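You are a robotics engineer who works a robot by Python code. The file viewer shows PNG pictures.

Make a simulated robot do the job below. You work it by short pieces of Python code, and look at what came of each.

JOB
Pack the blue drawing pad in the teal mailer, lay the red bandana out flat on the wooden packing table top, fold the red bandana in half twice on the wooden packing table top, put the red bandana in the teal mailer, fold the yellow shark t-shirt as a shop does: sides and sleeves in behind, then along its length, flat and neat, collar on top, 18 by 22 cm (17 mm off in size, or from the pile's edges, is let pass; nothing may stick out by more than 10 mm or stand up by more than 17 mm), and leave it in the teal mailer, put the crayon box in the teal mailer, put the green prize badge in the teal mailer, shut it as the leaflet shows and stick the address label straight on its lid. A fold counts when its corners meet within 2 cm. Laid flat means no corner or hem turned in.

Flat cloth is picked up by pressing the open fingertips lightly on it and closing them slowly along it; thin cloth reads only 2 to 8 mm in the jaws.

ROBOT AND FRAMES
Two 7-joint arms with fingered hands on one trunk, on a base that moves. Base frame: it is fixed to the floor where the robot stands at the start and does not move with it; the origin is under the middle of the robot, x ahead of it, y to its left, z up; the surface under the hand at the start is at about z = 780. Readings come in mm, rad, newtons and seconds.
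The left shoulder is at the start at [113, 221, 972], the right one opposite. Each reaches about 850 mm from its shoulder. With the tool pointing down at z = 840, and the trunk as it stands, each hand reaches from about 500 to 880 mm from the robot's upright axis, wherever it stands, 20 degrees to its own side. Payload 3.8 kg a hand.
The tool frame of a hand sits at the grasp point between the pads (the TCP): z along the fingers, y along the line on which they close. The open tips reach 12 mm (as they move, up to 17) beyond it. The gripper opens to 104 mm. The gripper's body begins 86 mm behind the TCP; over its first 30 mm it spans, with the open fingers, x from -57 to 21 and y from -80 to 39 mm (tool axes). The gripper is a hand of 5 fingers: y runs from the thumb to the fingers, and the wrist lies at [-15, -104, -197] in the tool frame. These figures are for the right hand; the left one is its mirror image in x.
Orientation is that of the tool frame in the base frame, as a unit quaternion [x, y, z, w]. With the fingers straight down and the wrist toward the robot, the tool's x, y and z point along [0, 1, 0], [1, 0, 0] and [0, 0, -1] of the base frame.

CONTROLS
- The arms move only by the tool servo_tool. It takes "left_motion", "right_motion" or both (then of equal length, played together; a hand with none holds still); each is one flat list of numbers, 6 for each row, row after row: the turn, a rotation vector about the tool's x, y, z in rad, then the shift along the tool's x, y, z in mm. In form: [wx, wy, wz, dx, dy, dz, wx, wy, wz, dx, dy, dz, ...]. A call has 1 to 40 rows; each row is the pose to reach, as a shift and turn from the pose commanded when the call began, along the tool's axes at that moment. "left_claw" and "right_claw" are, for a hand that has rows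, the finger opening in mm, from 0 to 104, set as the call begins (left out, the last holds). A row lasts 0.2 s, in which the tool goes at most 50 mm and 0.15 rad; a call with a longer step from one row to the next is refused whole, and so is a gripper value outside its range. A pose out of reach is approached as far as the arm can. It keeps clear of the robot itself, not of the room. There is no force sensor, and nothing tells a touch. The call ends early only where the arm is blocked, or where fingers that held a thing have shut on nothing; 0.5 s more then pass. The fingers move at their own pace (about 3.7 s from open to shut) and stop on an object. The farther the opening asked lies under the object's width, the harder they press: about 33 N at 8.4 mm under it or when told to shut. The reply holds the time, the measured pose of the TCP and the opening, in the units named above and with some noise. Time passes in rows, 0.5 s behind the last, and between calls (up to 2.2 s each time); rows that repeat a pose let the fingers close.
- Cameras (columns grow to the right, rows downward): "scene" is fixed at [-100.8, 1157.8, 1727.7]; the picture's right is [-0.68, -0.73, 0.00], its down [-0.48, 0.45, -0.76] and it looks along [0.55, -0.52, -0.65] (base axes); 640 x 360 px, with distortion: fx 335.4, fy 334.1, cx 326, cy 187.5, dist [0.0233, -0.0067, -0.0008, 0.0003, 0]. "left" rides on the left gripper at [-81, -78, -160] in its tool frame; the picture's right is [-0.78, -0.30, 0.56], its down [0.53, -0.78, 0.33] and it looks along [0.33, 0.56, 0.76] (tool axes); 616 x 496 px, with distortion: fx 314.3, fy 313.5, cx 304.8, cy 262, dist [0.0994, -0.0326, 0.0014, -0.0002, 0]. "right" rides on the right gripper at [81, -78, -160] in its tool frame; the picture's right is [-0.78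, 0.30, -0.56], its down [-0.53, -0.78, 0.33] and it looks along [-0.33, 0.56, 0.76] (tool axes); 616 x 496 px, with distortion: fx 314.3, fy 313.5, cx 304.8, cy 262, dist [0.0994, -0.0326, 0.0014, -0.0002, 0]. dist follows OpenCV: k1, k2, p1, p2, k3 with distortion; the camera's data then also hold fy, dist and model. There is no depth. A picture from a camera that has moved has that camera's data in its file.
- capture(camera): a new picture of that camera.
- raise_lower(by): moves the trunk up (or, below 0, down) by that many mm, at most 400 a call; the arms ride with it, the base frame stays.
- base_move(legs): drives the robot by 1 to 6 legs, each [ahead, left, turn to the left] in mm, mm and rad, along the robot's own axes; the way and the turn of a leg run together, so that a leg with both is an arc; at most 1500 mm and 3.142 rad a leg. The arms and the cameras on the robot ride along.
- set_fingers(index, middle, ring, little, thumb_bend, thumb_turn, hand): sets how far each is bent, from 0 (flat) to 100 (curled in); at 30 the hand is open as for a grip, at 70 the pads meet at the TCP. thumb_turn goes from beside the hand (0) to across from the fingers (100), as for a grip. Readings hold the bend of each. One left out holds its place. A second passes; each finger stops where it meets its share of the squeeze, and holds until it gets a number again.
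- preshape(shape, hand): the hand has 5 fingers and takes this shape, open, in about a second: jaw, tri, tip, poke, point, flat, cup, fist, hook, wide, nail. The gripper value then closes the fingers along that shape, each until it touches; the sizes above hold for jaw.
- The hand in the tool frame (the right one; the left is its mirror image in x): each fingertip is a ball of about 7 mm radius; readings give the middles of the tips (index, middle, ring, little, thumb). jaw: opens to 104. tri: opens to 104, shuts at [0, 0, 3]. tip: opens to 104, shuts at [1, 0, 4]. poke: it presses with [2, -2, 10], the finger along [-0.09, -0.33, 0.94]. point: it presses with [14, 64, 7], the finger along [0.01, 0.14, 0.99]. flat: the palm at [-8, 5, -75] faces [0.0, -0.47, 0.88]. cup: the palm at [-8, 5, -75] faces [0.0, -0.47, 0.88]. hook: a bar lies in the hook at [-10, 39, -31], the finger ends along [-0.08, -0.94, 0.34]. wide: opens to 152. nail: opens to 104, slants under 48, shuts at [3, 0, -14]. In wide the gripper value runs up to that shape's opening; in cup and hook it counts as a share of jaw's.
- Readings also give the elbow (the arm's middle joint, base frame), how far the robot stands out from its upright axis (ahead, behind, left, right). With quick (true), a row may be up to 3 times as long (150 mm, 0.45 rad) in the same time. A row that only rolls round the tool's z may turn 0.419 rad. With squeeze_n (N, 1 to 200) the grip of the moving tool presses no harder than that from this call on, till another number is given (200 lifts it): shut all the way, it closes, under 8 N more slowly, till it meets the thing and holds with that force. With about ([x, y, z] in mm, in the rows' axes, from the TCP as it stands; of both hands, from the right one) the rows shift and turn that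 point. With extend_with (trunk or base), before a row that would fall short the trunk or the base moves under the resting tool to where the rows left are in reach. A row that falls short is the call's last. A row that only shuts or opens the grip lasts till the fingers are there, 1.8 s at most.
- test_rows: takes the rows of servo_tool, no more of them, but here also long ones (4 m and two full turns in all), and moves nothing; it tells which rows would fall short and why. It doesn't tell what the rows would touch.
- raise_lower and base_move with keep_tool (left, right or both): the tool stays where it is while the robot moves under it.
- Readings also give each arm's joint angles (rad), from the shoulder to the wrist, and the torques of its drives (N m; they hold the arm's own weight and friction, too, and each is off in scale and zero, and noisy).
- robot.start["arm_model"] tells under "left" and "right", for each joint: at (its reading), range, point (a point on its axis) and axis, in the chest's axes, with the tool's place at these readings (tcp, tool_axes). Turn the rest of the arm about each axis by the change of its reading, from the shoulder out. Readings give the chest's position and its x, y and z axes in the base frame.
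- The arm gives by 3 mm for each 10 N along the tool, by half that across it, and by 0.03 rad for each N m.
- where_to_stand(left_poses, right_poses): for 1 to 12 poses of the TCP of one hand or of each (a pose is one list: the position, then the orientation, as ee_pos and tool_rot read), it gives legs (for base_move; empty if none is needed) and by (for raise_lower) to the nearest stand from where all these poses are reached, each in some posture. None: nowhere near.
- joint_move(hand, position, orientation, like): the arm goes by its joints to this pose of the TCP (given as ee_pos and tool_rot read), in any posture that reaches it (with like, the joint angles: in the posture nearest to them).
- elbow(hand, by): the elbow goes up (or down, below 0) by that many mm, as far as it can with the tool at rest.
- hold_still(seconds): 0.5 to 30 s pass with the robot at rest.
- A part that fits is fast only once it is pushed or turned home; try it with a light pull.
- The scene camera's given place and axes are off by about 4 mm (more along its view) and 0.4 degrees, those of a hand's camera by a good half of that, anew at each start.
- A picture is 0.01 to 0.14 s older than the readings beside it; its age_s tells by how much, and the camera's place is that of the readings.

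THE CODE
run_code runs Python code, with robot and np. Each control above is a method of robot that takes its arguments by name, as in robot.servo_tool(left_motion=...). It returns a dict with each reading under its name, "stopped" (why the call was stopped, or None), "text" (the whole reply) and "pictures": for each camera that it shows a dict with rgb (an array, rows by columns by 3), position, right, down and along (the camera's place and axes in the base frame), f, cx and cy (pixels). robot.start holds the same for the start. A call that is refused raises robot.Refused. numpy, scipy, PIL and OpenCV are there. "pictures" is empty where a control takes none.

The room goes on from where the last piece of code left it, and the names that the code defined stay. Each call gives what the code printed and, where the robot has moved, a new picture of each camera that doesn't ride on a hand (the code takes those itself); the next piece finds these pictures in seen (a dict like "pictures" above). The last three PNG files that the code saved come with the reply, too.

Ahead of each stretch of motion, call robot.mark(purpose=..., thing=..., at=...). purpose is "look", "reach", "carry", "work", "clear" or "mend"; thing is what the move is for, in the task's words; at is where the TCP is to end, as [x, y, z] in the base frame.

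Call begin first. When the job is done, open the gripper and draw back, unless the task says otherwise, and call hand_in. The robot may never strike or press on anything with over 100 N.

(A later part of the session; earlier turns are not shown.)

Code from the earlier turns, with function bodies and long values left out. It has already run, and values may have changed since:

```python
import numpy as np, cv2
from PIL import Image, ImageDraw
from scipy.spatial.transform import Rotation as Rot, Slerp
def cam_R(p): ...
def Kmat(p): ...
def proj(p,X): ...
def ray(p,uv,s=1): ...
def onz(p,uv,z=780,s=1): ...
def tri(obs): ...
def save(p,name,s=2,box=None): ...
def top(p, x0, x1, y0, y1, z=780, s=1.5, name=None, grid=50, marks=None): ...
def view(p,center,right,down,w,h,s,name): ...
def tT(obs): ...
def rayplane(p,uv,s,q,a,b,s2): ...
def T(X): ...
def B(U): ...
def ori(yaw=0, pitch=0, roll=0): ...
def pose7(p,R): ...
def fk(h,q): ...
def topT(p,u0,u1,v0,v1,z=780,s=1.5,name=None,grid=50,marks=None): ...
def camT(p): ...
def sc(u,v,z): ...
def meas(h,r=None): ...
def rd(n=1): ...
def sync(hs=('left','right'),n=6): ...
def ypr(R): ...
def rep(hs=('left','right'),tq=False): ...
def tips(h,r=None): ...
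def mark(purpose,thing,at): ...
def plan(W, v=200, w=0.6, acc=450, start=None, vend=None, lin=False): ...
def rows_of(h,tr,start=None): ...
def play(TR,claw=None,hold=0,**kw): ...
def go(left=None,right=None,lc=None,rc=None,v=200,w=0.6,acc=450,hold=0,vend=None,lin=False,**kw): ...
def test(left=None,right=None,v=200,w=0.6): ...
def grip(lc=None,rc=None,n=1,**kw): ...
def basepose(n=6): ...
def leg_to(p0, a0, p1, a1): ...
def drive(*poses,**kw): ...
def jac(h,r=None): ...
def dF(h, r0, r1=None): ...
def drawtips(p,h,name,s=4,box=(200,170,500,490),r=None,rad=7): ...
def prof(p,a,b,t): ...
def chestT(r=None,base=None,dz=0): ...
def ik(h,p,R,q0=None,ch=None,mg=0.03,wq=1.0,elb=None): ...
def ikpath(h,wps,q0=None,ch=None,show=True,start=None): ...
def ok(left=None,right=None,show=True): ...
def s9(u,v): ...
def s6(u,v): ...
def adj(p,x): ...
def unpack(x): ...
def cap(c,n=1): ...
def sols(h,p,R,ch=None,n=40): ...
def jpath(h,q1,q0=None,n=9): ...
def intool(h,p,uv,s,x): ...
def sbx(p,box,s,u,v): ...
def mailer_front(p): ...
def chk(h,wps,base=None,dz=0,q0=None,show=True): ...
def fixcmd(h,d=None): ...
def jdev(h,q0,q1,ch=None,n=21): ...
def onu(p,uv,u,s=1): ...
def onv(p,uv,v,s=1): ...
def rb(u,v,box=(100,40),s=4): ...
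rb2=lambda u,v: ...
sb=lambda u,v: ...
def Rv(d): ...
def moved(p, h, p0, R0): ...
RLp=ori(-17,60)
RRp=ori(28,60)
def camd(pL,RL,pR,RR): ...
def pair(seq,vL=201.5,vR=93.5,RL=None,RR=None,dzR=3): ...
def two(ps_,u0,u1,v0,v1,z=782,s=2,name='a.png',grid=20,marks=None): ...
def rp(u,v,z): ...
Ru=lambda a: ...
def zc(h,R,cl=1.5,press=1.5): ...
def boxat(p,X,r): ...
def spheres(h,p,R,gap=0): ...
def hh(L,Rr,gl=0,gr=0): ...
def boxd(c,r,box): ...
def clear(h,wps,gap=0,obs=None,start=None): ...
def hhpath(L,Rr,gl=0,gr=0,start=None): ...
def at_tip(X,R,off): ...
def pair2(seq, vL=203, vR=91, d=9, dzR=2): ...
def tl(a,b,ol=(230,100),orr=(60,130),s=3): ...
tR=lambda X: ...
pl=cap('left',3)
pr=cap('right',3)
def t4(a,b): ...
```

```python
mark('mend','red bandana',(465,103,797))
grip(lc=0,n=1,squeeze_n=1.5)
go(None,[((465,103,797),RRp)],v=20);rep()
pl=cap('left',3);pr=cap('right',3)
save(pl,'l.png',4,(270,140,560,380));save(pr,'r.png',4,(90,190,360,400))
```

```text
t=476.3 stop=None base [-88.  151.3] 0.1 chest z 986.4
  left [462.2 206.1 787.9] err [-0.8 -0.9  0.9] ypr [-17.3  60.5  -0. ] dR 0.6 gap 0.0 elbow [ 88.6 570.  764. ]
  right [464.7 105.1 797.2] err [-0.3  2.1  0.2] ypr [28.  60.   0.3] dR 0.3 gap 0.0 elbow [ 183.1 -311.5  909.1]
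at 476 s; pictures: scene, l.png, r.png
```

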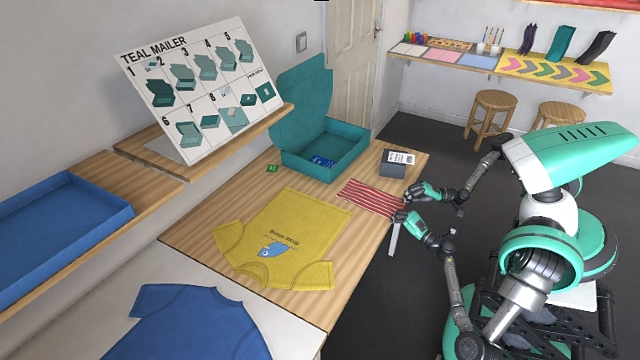

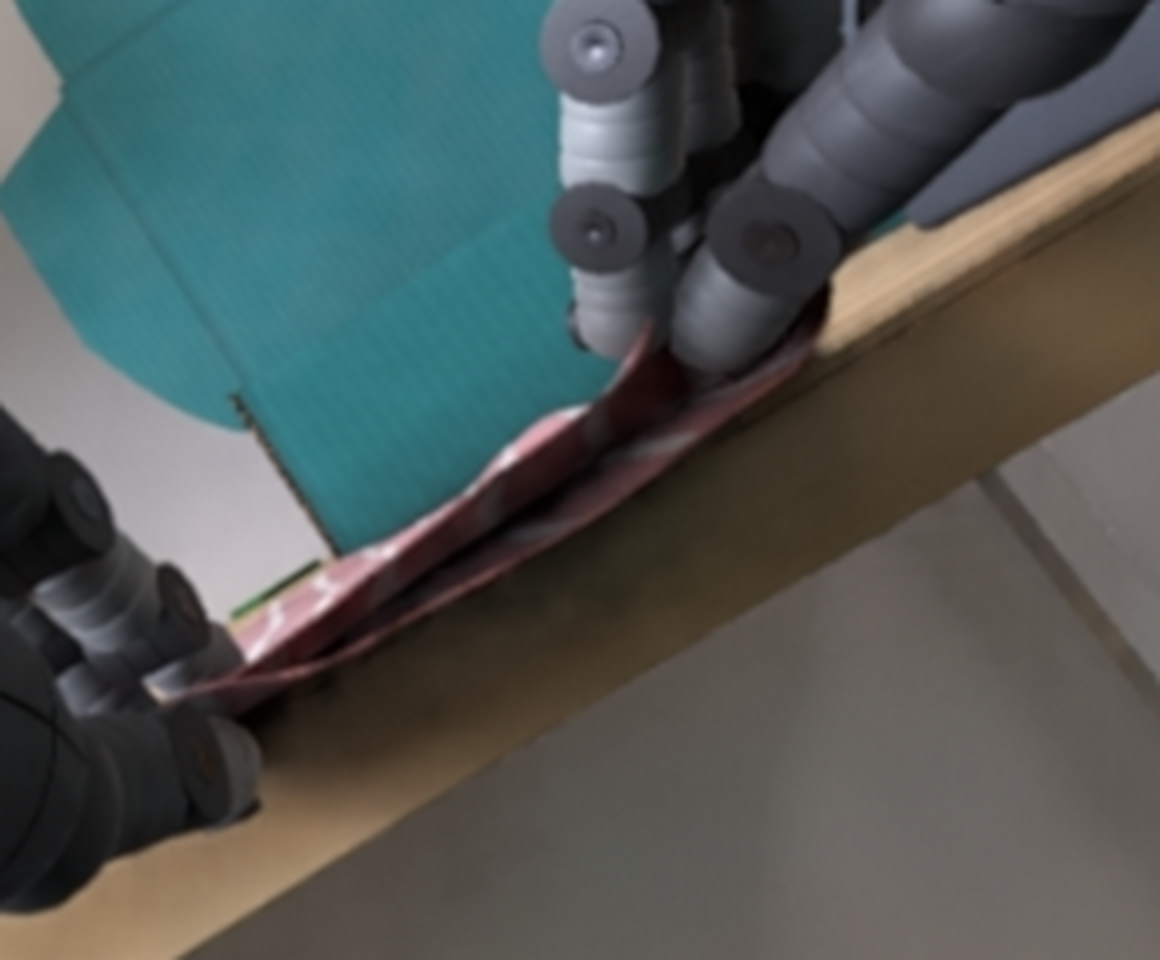

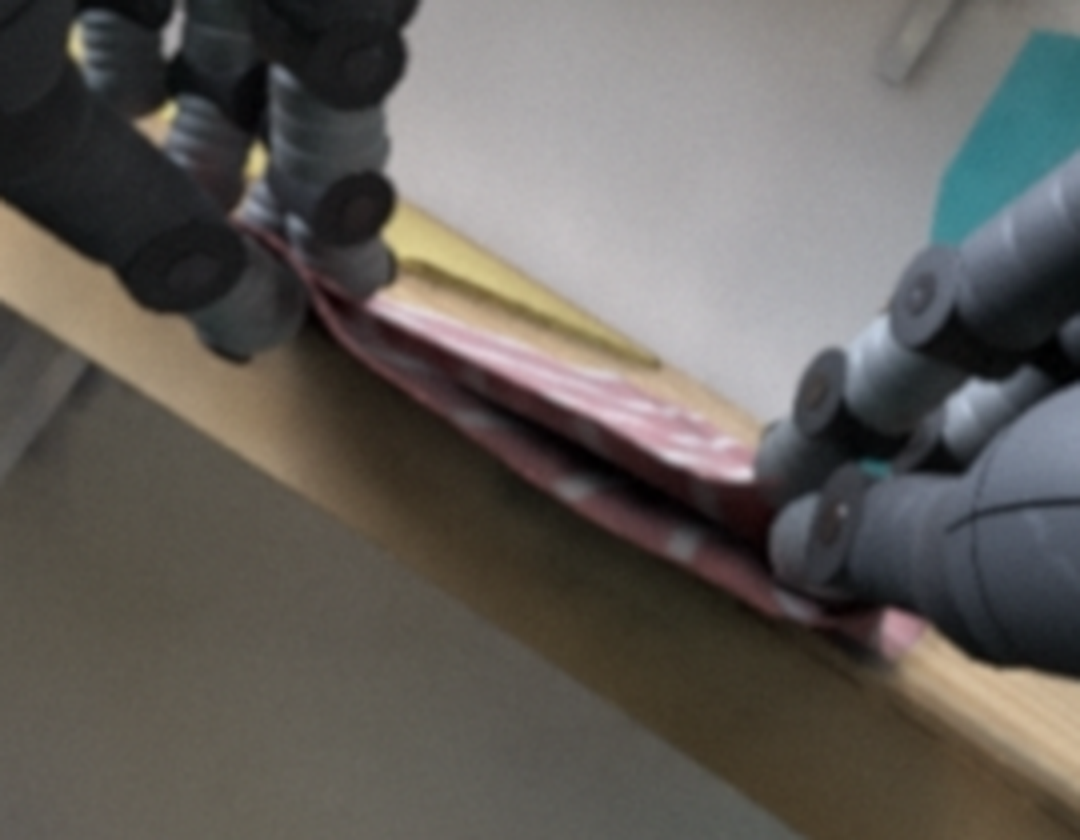

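```python
def edgeview(name='a.png',u=458,v0=85,v1=245,z0=765,z1=810,s=7,n=3):
    global pl,pr
    pl=cap('left',n);pr=cap('right',n);ims=[]
    for p in (pl,pr):
        im=view(camT(p),(u,(v0+v1)/2,(z0+z1)/2),(0,-1,0),(0,0,-1),v1-v0,z1-z0,s,None).astype(float)
        im=np.clip(255*(im/255)**0.6,0,255).astype(np.uint8).copy()
        for v in range(int(np.ceil(v0/10)*10),v1,10):
            x=int((v1-v)*s);cv2.line(im,(x,0),(x,12),(255,0,255),1);cv2.putText(im,str(v),(x+2,22),0,.4,(255,0,255),1,cv2.LINE_AA)
        ims.append(im)
    Image.fromarray(np.vstack(ims)).save(name)
edgeview()
```

```text
at 476 s; pictures: a.png
```

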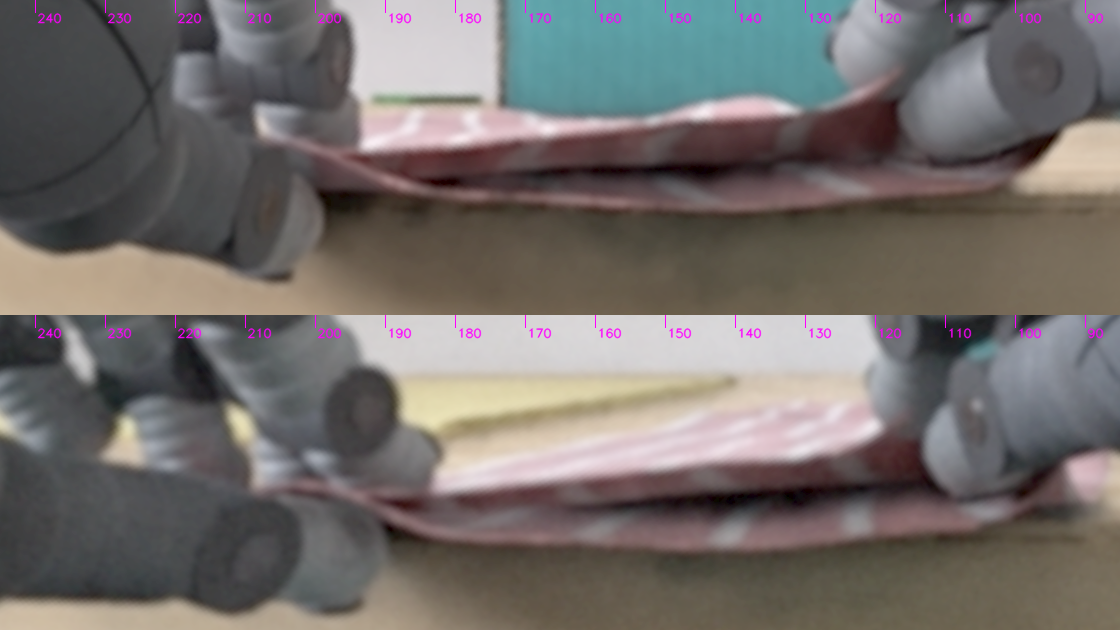

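```python
go(None,[((465,96.5,797),RRp)],v=15,hold=1);rep()
grip(lc=0,n=1,squeeze_n=15)
go(None,[((465,100,797),RRp)],v=20);rep()
edgeview()
```

```text
t=477.1 stop=None base [-88.  151.2] 0.1 chest z 986.4
  left [462.1 206.1 787.8] err [-0.9 -0.9  0.8] ypr [-17.3  60.5  -0. ] dR 0.6 gap 0.0 elbow [ 88.6 570.  764. ]
  right [464.   98.2 797.6] err [-1.   1.7  0.6] ypr [27.9 60.1  0.3] dR 0.3 gap 0.0 elbow [ 176.2 -316.5  911. ]
t=478.6 stop=None base [-88.  151.2] 0.1 chest z 986.4
  left [462.6 207.2 787.8] err [-0.4  0.2  0.8] ypr [-17.3  60.5   0.1] dR 0.5 gap 0.0 elbow [ 87.4 570.3 764.9]
  right [464.5 100.4 797.6] err [-0.5  0.4  0.6] ypr [27.8 60.   0.3] dR 0.4 gap 0.0 elbow [ 178.  -314.1  910. ]
at 479 s; pictures: scene, a.png
```

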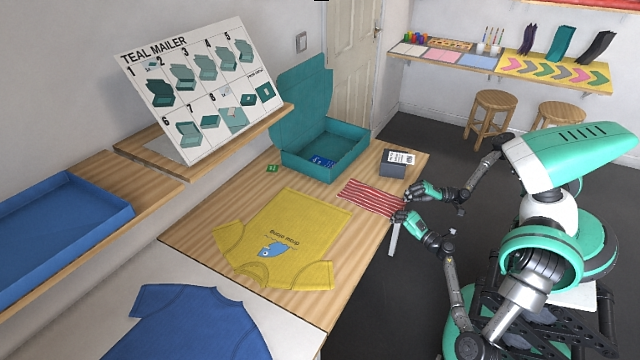

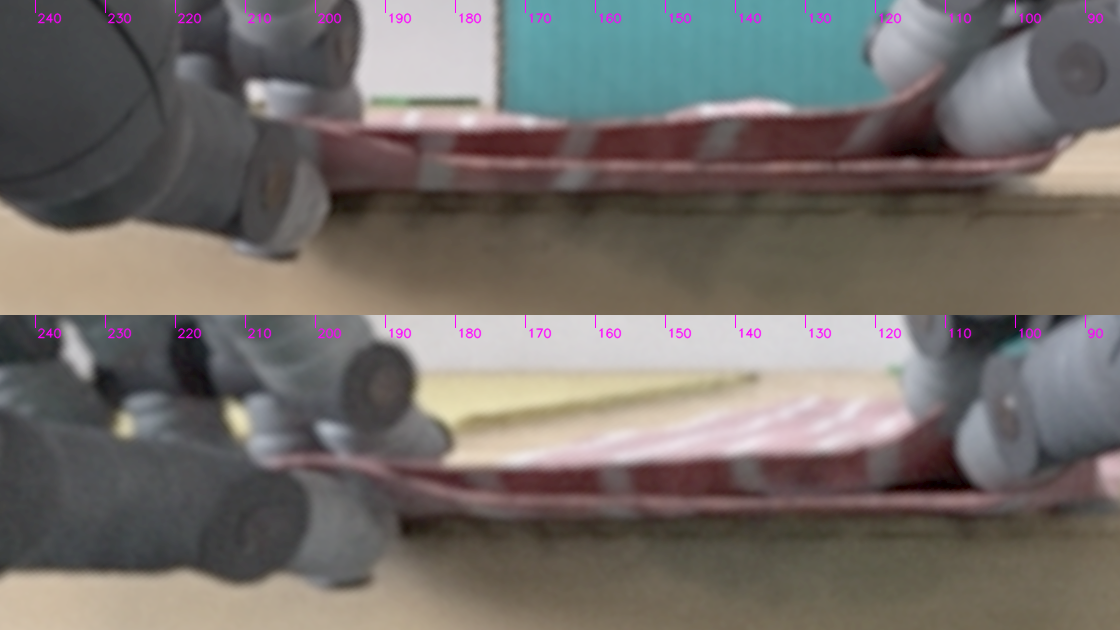

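```python
mark('work','red bandana',(463,102,790))
go([((459,207,787),RLp)],[((467,104,807),RRp)],rc=26,v=12)
tR=lambda X,g=22:at_tip(X,RRp,(0,-g,3))
go(None,[(tR((448,97,790),20),RRp),(tR((428,90,786),20),RRp),(tR((428,90,757),28),RRp),(tR((457,99,753),28),RRp)],rc=42,v=70)
pl=cap('left',2);save(pl,'b.png',3,(230,100,590,420))
go(None,[((460,100,790),RRp)],rc=0,v=8,squeeze_n=15,hold=3);rep()
edgeview(u=452,v0=70,v1=230);save(pl,'l.png',4,(270,140,560,380))
```

```text
t=485.8 stop=None base [-88.  151.2] 0.1 chest z 985.8
  left [458.7 207.7 787.9] err [-0.3  0.7  0.9] ypr [-17.   60.5   0.2] dR 0.5 gap 0.0 elbow [ 86. 572. 765.]
  right [459.7  99.8 790.4] err [-0.3 -0.2  0.4] ypr [28.  60.   0.3] dR 0.3 gap 0.0 elbow [ 177.5 -315.   908.1]
at 488 s; pictures: scene, b.png, a.png, l.png
```

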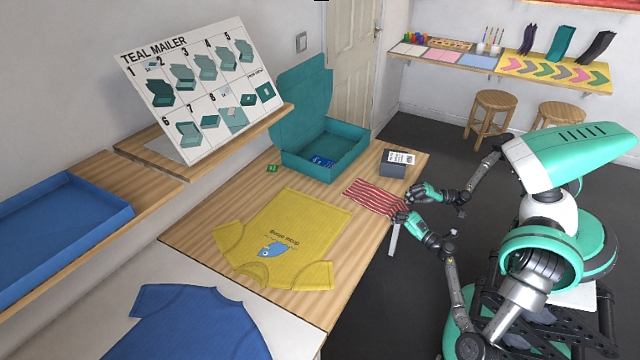

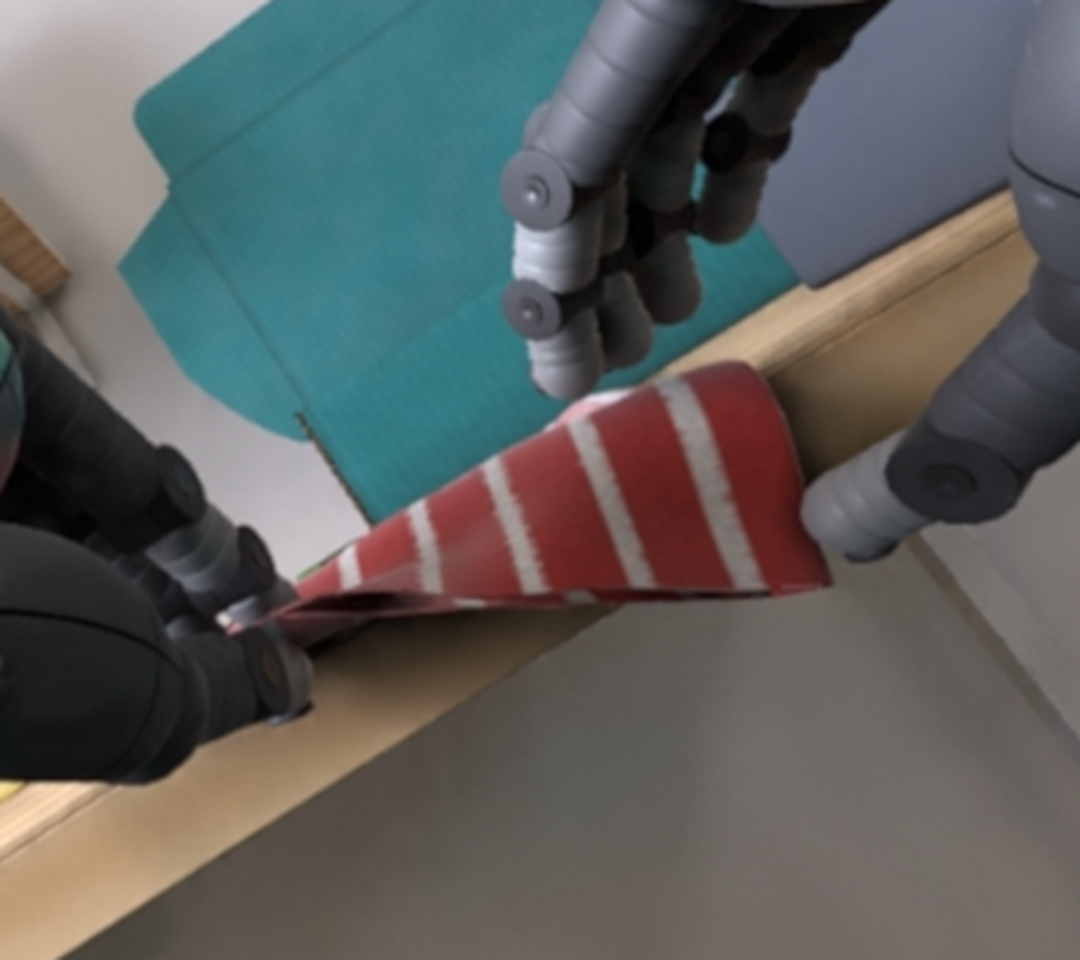

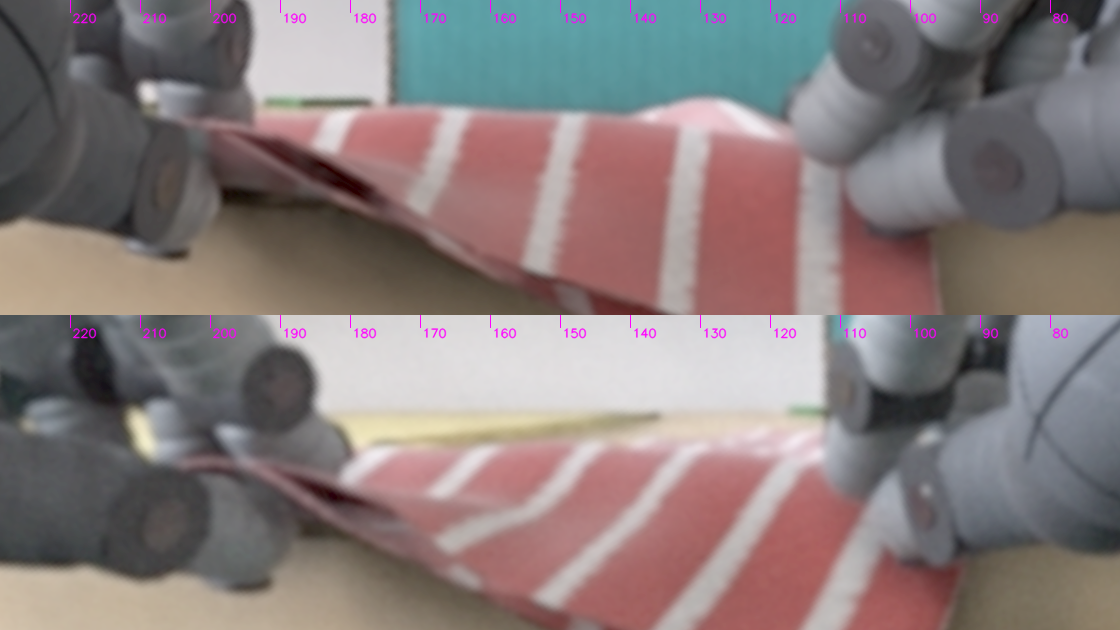

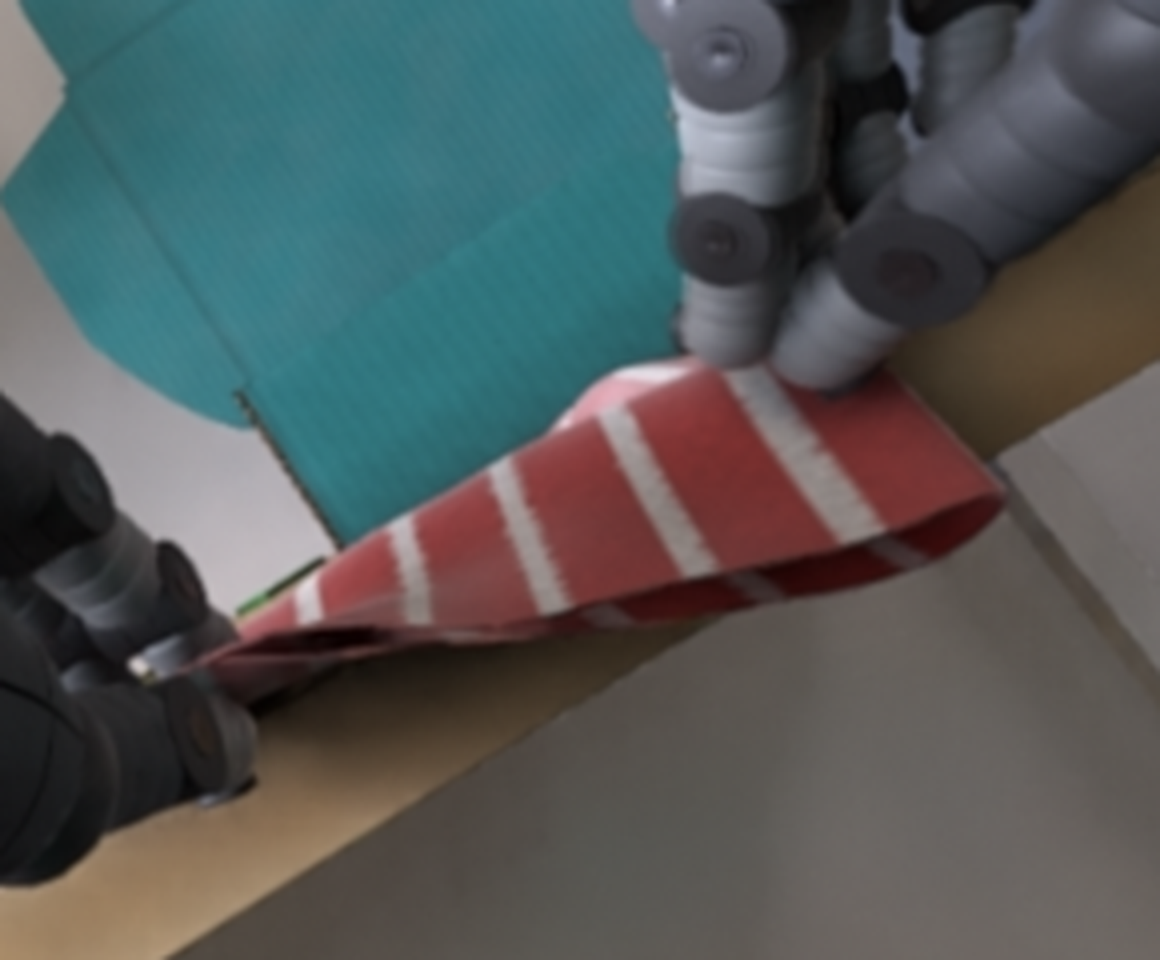

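```python
mark('mend','red bandana',(425,88,770))
go(None,[((440,92,795),RRp),((420,85,775),RRp)],rc=50,v=60)
pl=cap('left',3);pr=cap('right',3)
save(pl,'l.png',3,(230,130,590,450));save(pr,'r.png',3,(60,130,390,450));rep()
```

```text
t=489.4 stop=None base [-88.  151.2] 0.1 chest z 986.6
  left [458.7 207.7 787.9] err [-0.3  0.7  0.9] ypr [-17.2  60.4   0.2] dR 0.5 gap 0.0 elbow [ 84.5 571.1 765. ]
  right [419.8  84.9 775.1] err [-0.2 -0.1  0.1] ypr [28.  60.   0.3] dR 0.3 gap 49.1 elbow [ 152.6 -327.9  908. ]
at 489 s; pictures: scene, l.png, r.png
```

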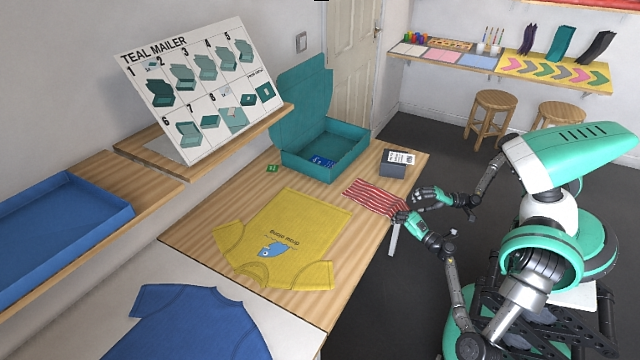

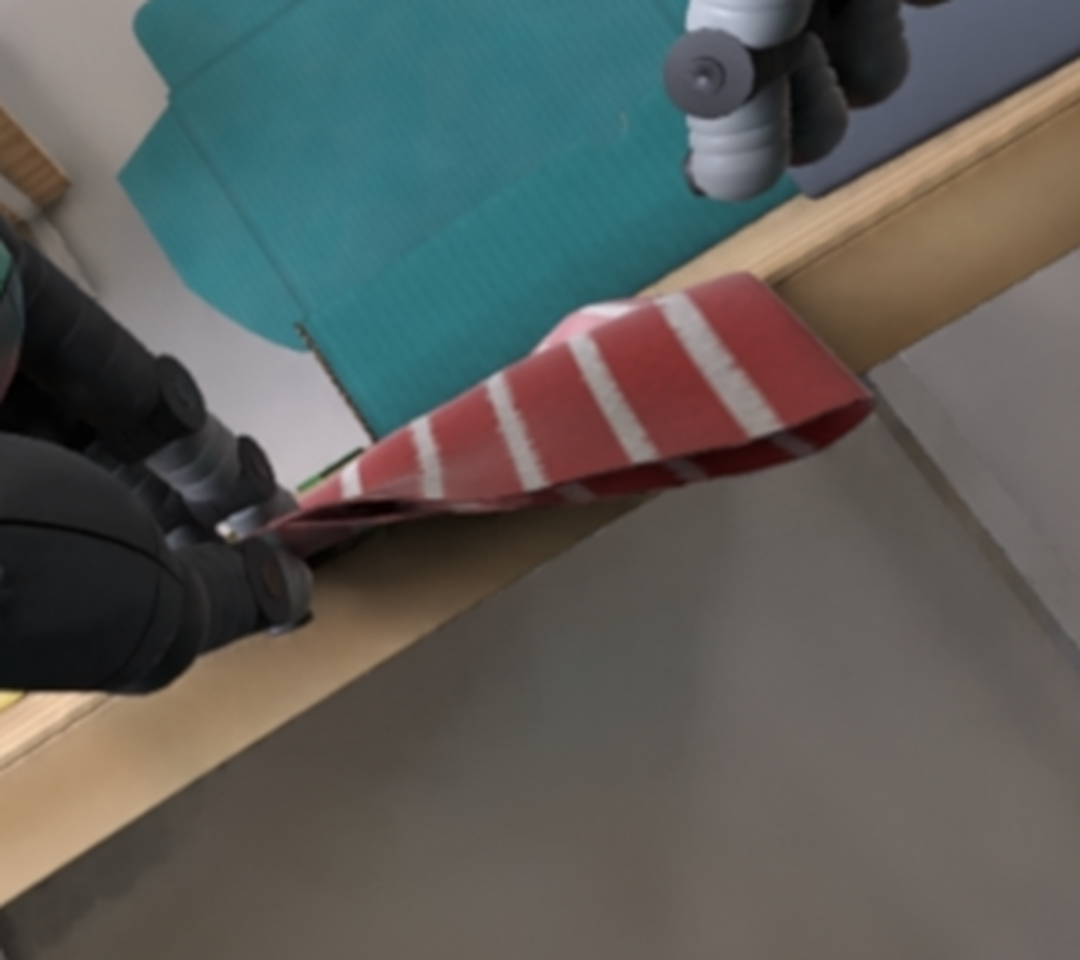

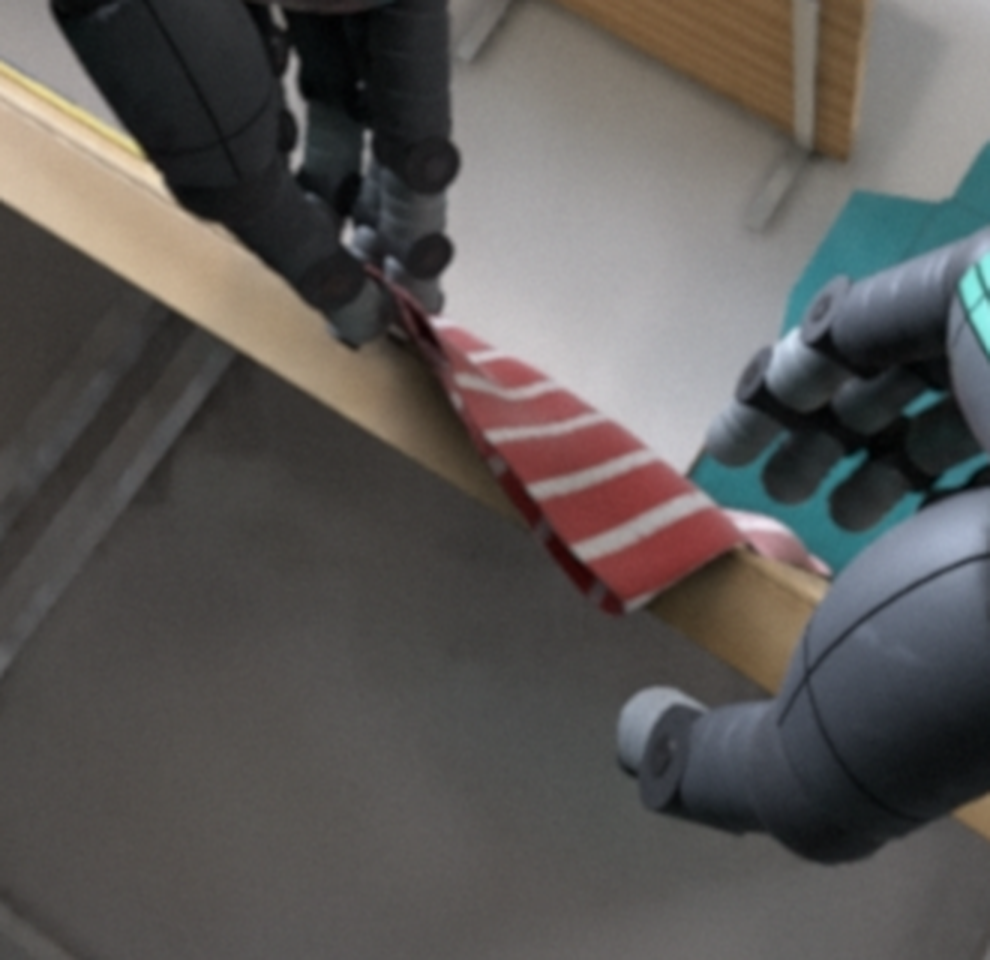

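```python
X,e=tT([(pl,rb(872,403,(230,130),3),1),(pr,rb(622,612,(60,130),3),1)]);print(X,e)
X2,e=tT([(pl,rb(808,453,(230,130),3),1),(pr,rb(592,600,(60,130),3),1)]);print(X2,e)
zt=min(X[2],X2[2])-13;vt=X[1]+14;ut=min(max(X2[0]+12,460),476);print(zt,vt,ut)
Rr=[(tR((425,vt-14,zt),37),RRp),(tR((ut,vt-1,zt),37),RRp),(tR((ut-3,vt,744),37),RRp),(tR((459,vt,756),37),RRp)]
print([p for p,R in Rr]);assert ok(None,Rr)
go(None,Rr,rc=60,v=70)
pl=cap('left',3);pr=cap('right',3)
save(pl,'l.png',3,(230,130,590,450));save(pr,'r.png',3,(60,130,390,450));rep()
```

```text
[442.4  99.9 754. ] [1.6, 1.6]
[453.5 108.9 750.1] [1.0, 1.0]
737.1189739249637 113.926025916025 465.4840357663267
[array([439. , 107.4, 770.7]), array([479.5, 120.4, 770.7]), array([476.5, 121.4, 777.5]), array([473. , 121.4, 789.5])]
t=491.3 stop=None base [-88.  151.2] 0.1 chest z 987.4
  left [458.7 207.7 787.9] err [-0.3  0.7  0.9] ypr [-17.2  60.4   0.2] dR 0.5 gap 0.0 elbow [ 84.6 571.3 765.9]
  right [472.6 121.1 789.3] err [-0.4 -0.2 -0.2] ypr [27.8 60.   0.3] dR 0.4 gap 58.2 elbow [ 199.3 -296.5  903.2]
at 491 s; pictures: scene, l.png, r.png
```

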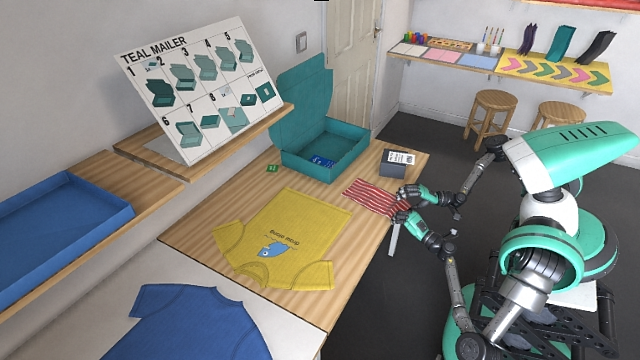

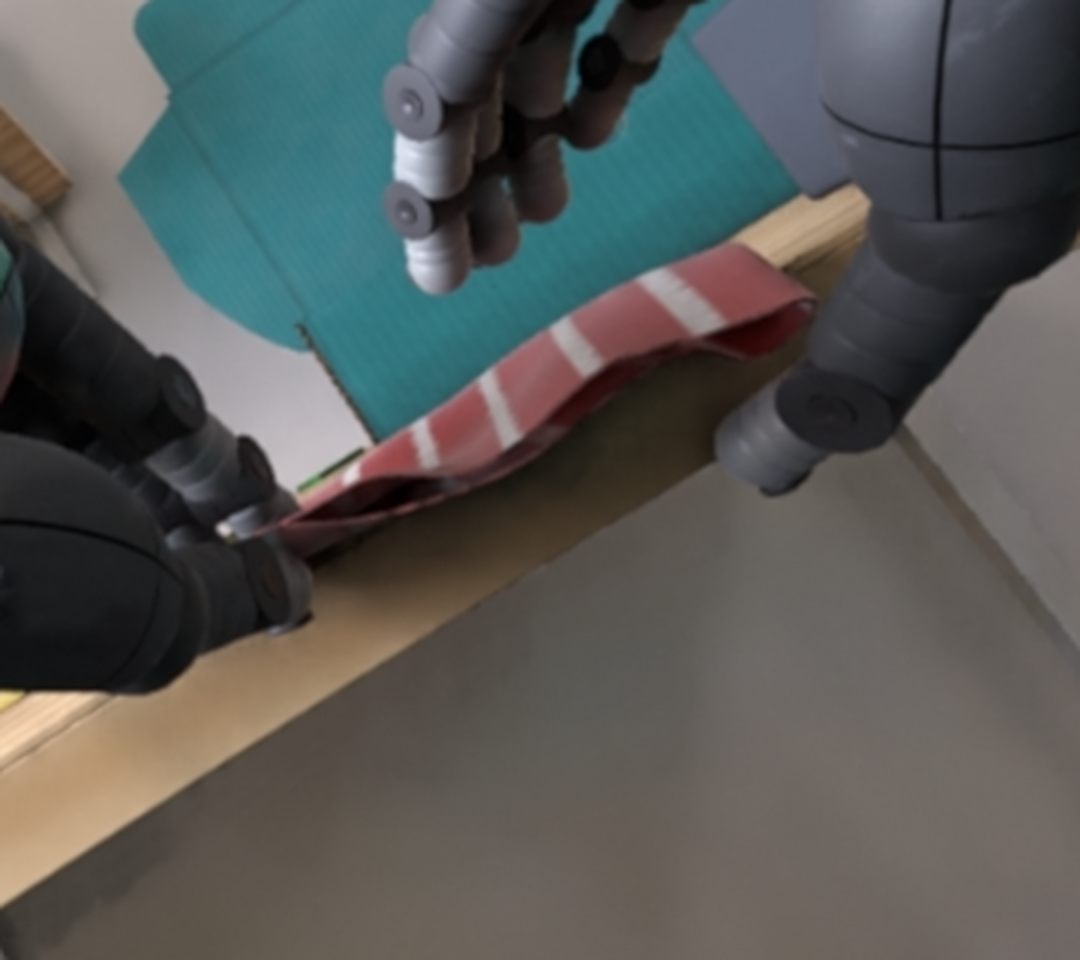

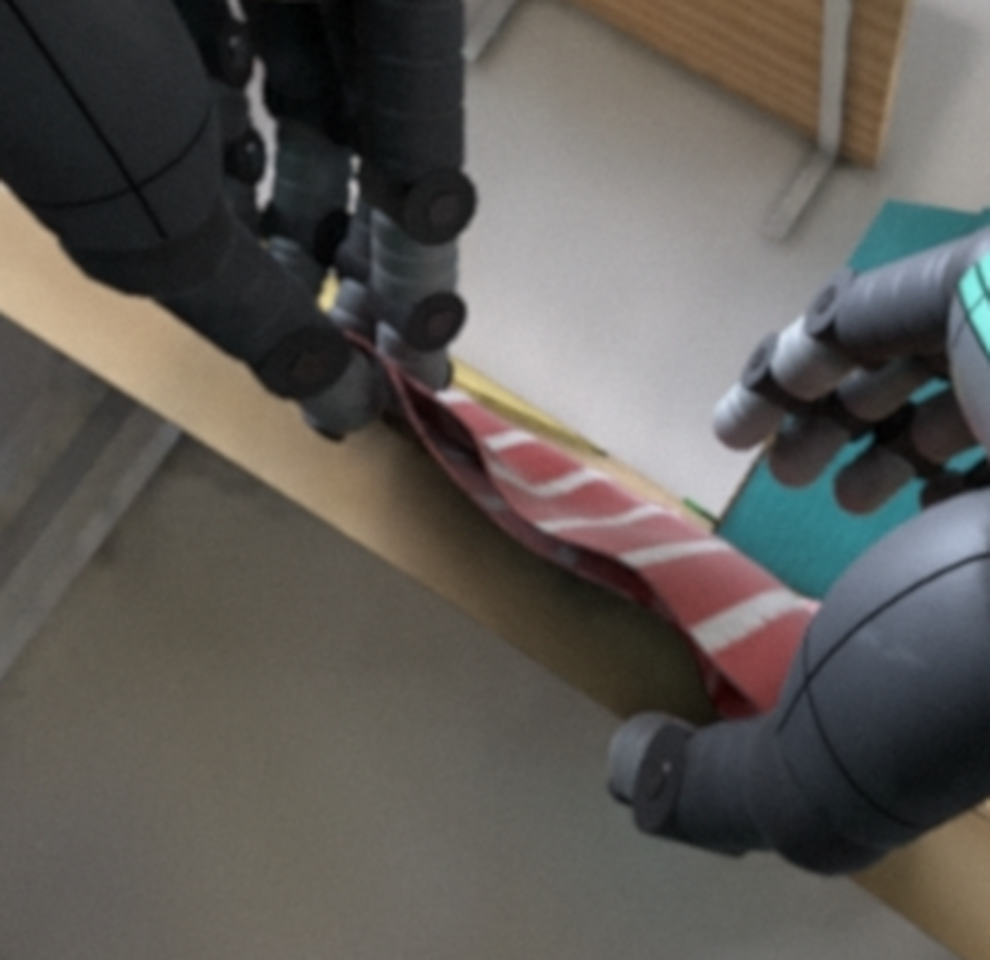

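```python
mark('work','red bandana',(456,110,790))
go(None,[((456,111,790),RRp)],rc=0,v=10,squeeze_n=15,hold=2);rep()
edgeview(u=450,v0=70,v1=230);save(pl,'l.png',4,(270,140,560,380));ps=cap('scene',6);topT(ps,400,780,40,280,782,2.2,'s.png',20)
```

```text
t=494.4 stop=None base [-88.  151.2] 0.1 chest z 987.4
  left [458.7 207.7 787.9] err [-0.3  0.7  0.9] ypr [-17.2  60.4   0.2] dR 0.5 gap 0.0 elbow [ 84.6 571.3 765.9]
  right [456.  111.3 789.9] err [ 0.   0.3 -0.1] ypr [27.8 60.   0.1] dR 0.2 gap 0.0 elbow [ 185.3 -307.8  903.9]
at 495 s; pictures: scene, a.png, l.png, s.png
```

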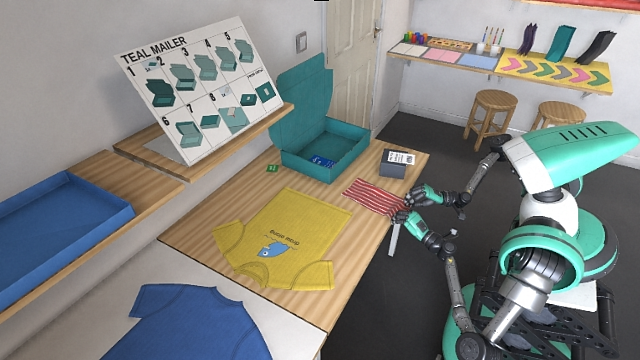

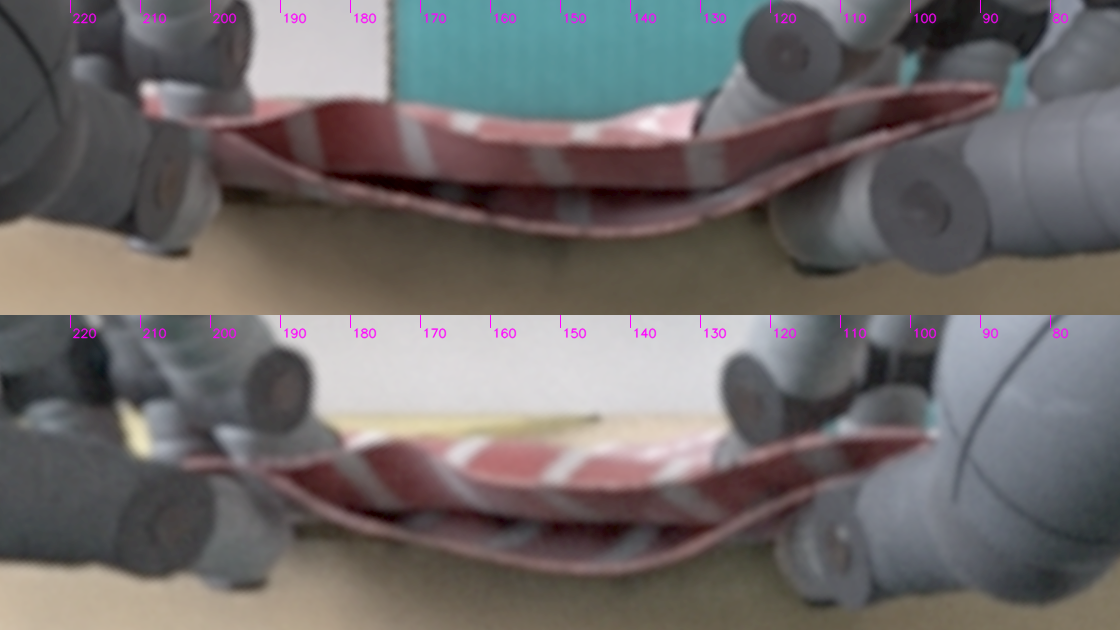

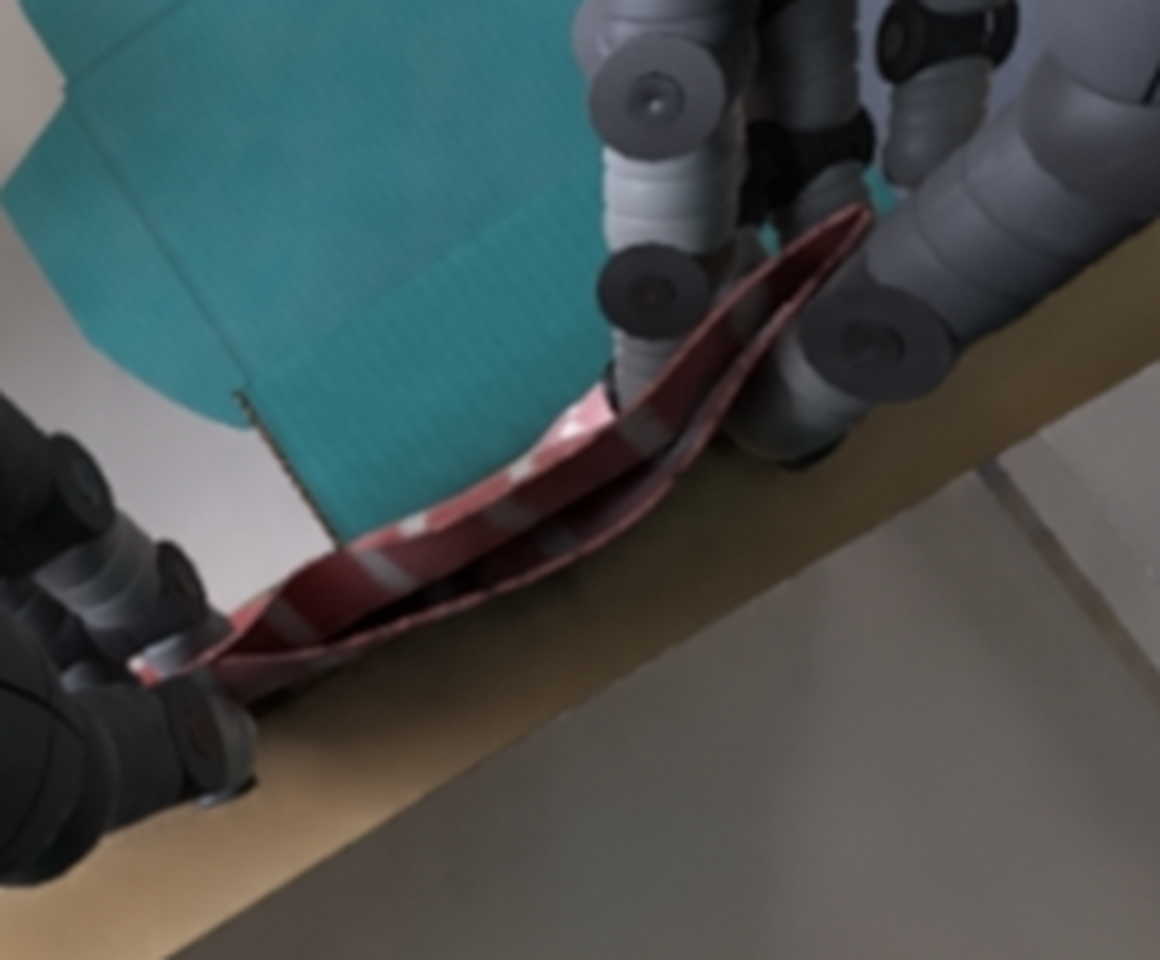

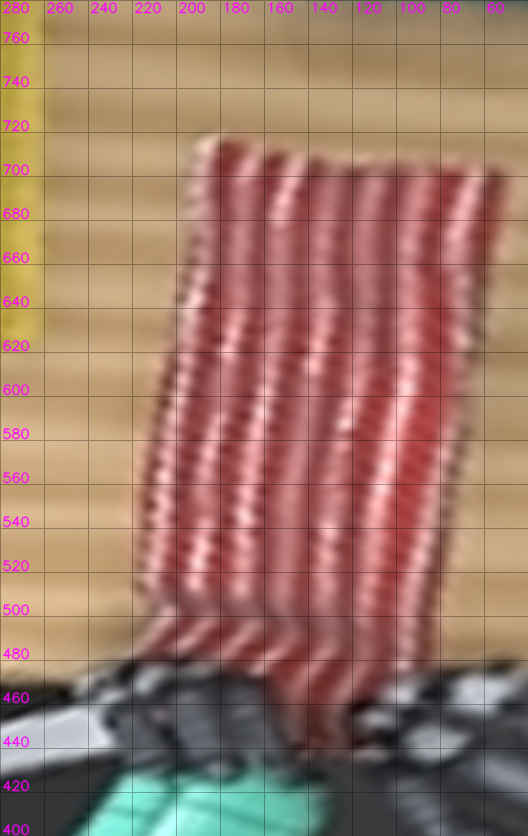

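```python
Rz=lambda a:Rot.from_euler('z',a,degrees=True).as_matrix()
def pair3(seq,w=104,d=11,dzR=2,RL=None,RR=None):
    # (u,v,z,theta,cloth direction,yaw)
    RL=RLp if RL is None else RL;RR=RRp if RR is None else RR;L=[];Rr=[]
    for u,v,z,a,c,y in seq:
        t=np.array([np.cos(np.radians(c)),0,np.sin(np.radians(c))]);o=Rz(y)@(t*d/2+[0,w/2,0])
        L.append((np.array([u,v,z])+o,Rz(y)@Rv(a)@RL));Rr.append((np.array([u,v,z+dzR])-o,Rz(y)@Rv(a)@RR))
    return L,Rr
L,Rr=pair3([(474,157,838,14,140,-2),(520,151,888,34,110,-4),(575,143,900,48,85,-5),(622,136,882,58,65,-5)])
print(clear('right',Rr),hhpath(L,Rr));assert ok(L,Rr)
mark('work','red bandana',L[-1][0])
go(L,Rr,v=130,w=0.55);rep()
pl=cap('left',4);pr=cap('right',4);ps=cap('scene',6)
two([pl,pr,ps],560,760,20,240,782,2,'a.png',20,None);save(pl,'l.png',1.6);save(pr,'r.png',1.6)
```

```text
{'disp': (49, 24), 'label': (74, 24), 'mailer': (129, 26)} (32.5, (0, 0))
t=497.6 stop=None base [-88.  151.2] 0.1 chest z 986.5
  left [628.5 187.8 887.8] err [-0.4  0.2  0.8] ypr [-14.4   3.3 -14.5] dR 0.3 gap 0.0 elbow [302.5 451.5 911. ]
  right [614.6  84.6 878.9] err [-0.5  0.2 -0.1] ypr [10.7  5.3 23.4] dR 0.1 gap 0.0 elbow [ 260.7 -238.5 1029. ]
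at 501 s; pictures: scene, a.png, l.png, r.png
```

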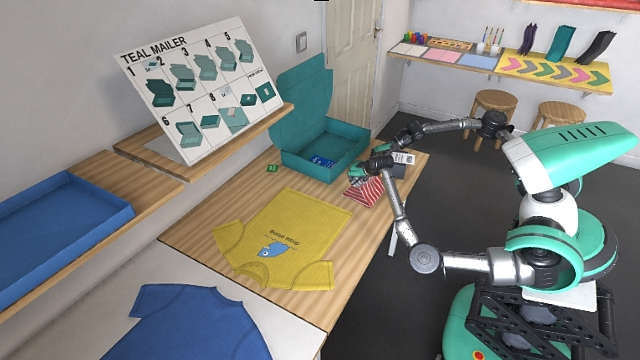

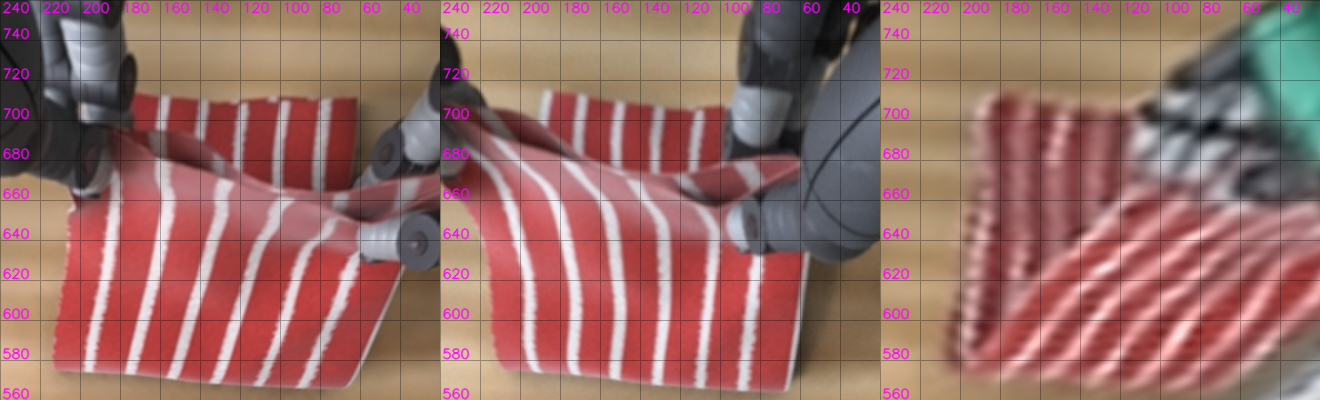

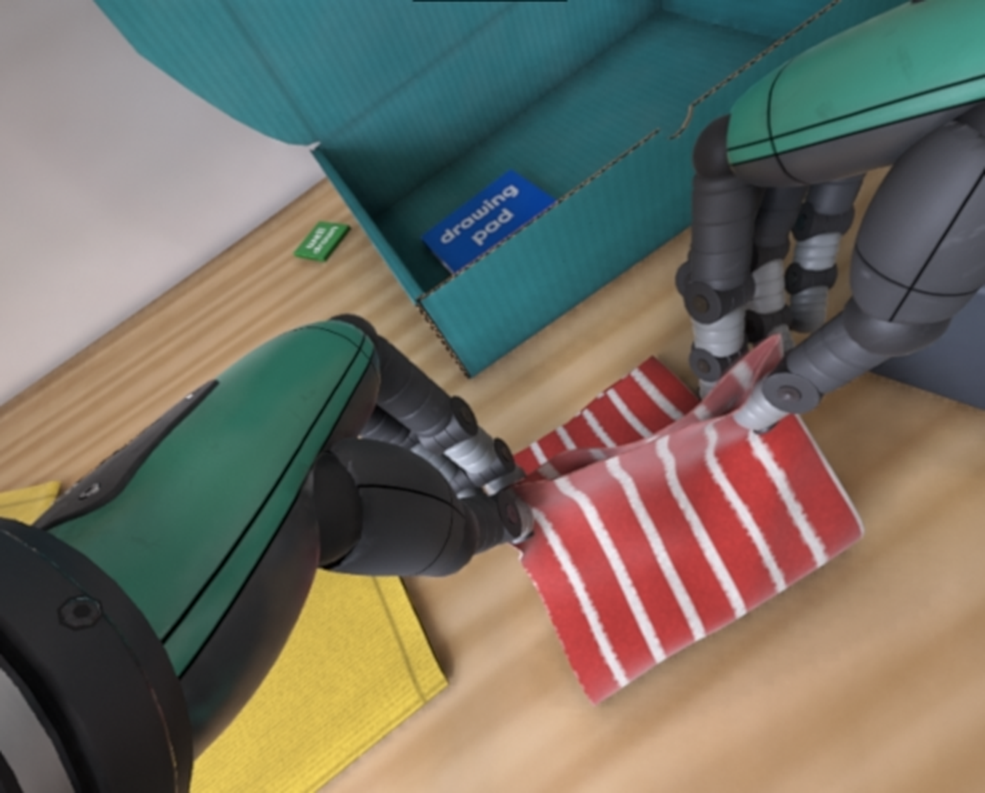

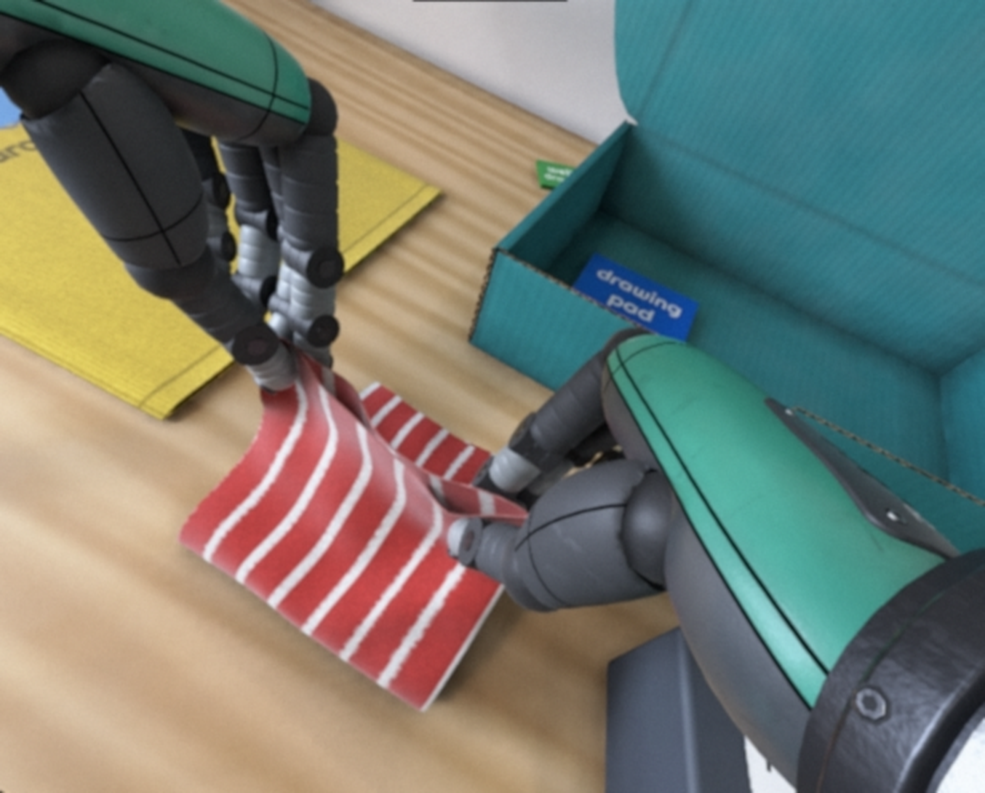

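```python
RLf=Rz(-3)@Rv(80)@RLp;RRf=Rz(-3)@Rv(80)@RRp
def low(h,R,gap): c,r=spheres(h,(0,0,0),R,gap);return (c[:,2]-r).min()
print(low('left',RLf,0),low('left',RLf,26),low('right',RRf,0),low('right',RRf,26))
zL=778.7+5-low('left',RLf,26);zR=782.5+5-low('right',RRf,26);print(zL,zR)
L=[((668,185,848),Rz(-4)@Rv(70)@RLp),((690,183,zL),RLf)];Rr=[((652,80,848),Rz(-4)@Rv(70)@RRp),((672,77.5,zR),RRf)]
print(clear('right',Rr,26),hhpath(L,Rr));assert ok(L,Rr)
mark('work','red bandana',L[-1][0])
go(L,Rr,v=90,w=0.5);rep()
pl=cap('left',4);pr=cap('right',4);ps=cap('scene',6)
two([pl,pr,ps],560,760,20,240,782,2,'a.png',20,None);save(pl,'l.png',1.6);save(pr,'r.png',1.6)
```

```text
-17.83814336866927 -22.004701033770104 -22.258224015318444 -25.955204111153883
805.7047010337701 813.4552041111539
{'disp': (49, 8), 'label': (71, 8), 'mailer': (30, 27)} (39.1, (0, 0))
6 rows: left hand would fall short: row 5, 6 (row 5: the arm is stretched; short by 17.0 mm and 0.07 rad; no clear posture reaches the last pose from here; it does with the base 100.0 mm ahead and 0.0 to the left; it does with the tool turned by [0.419, -0.314, -0.017] rad about the base axes; with extend_with the robot looks for a place from which the rows are in reach)
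left 
Traceback (most recent call last):
  File "code210", line 6, in <module>
    print(clear('right',Rr,26),hhpath(L,Rr));assert ok(L,Rr)
                                                    ~~^^^^^^
AssertionError
at 504 s; pictures: scene
```

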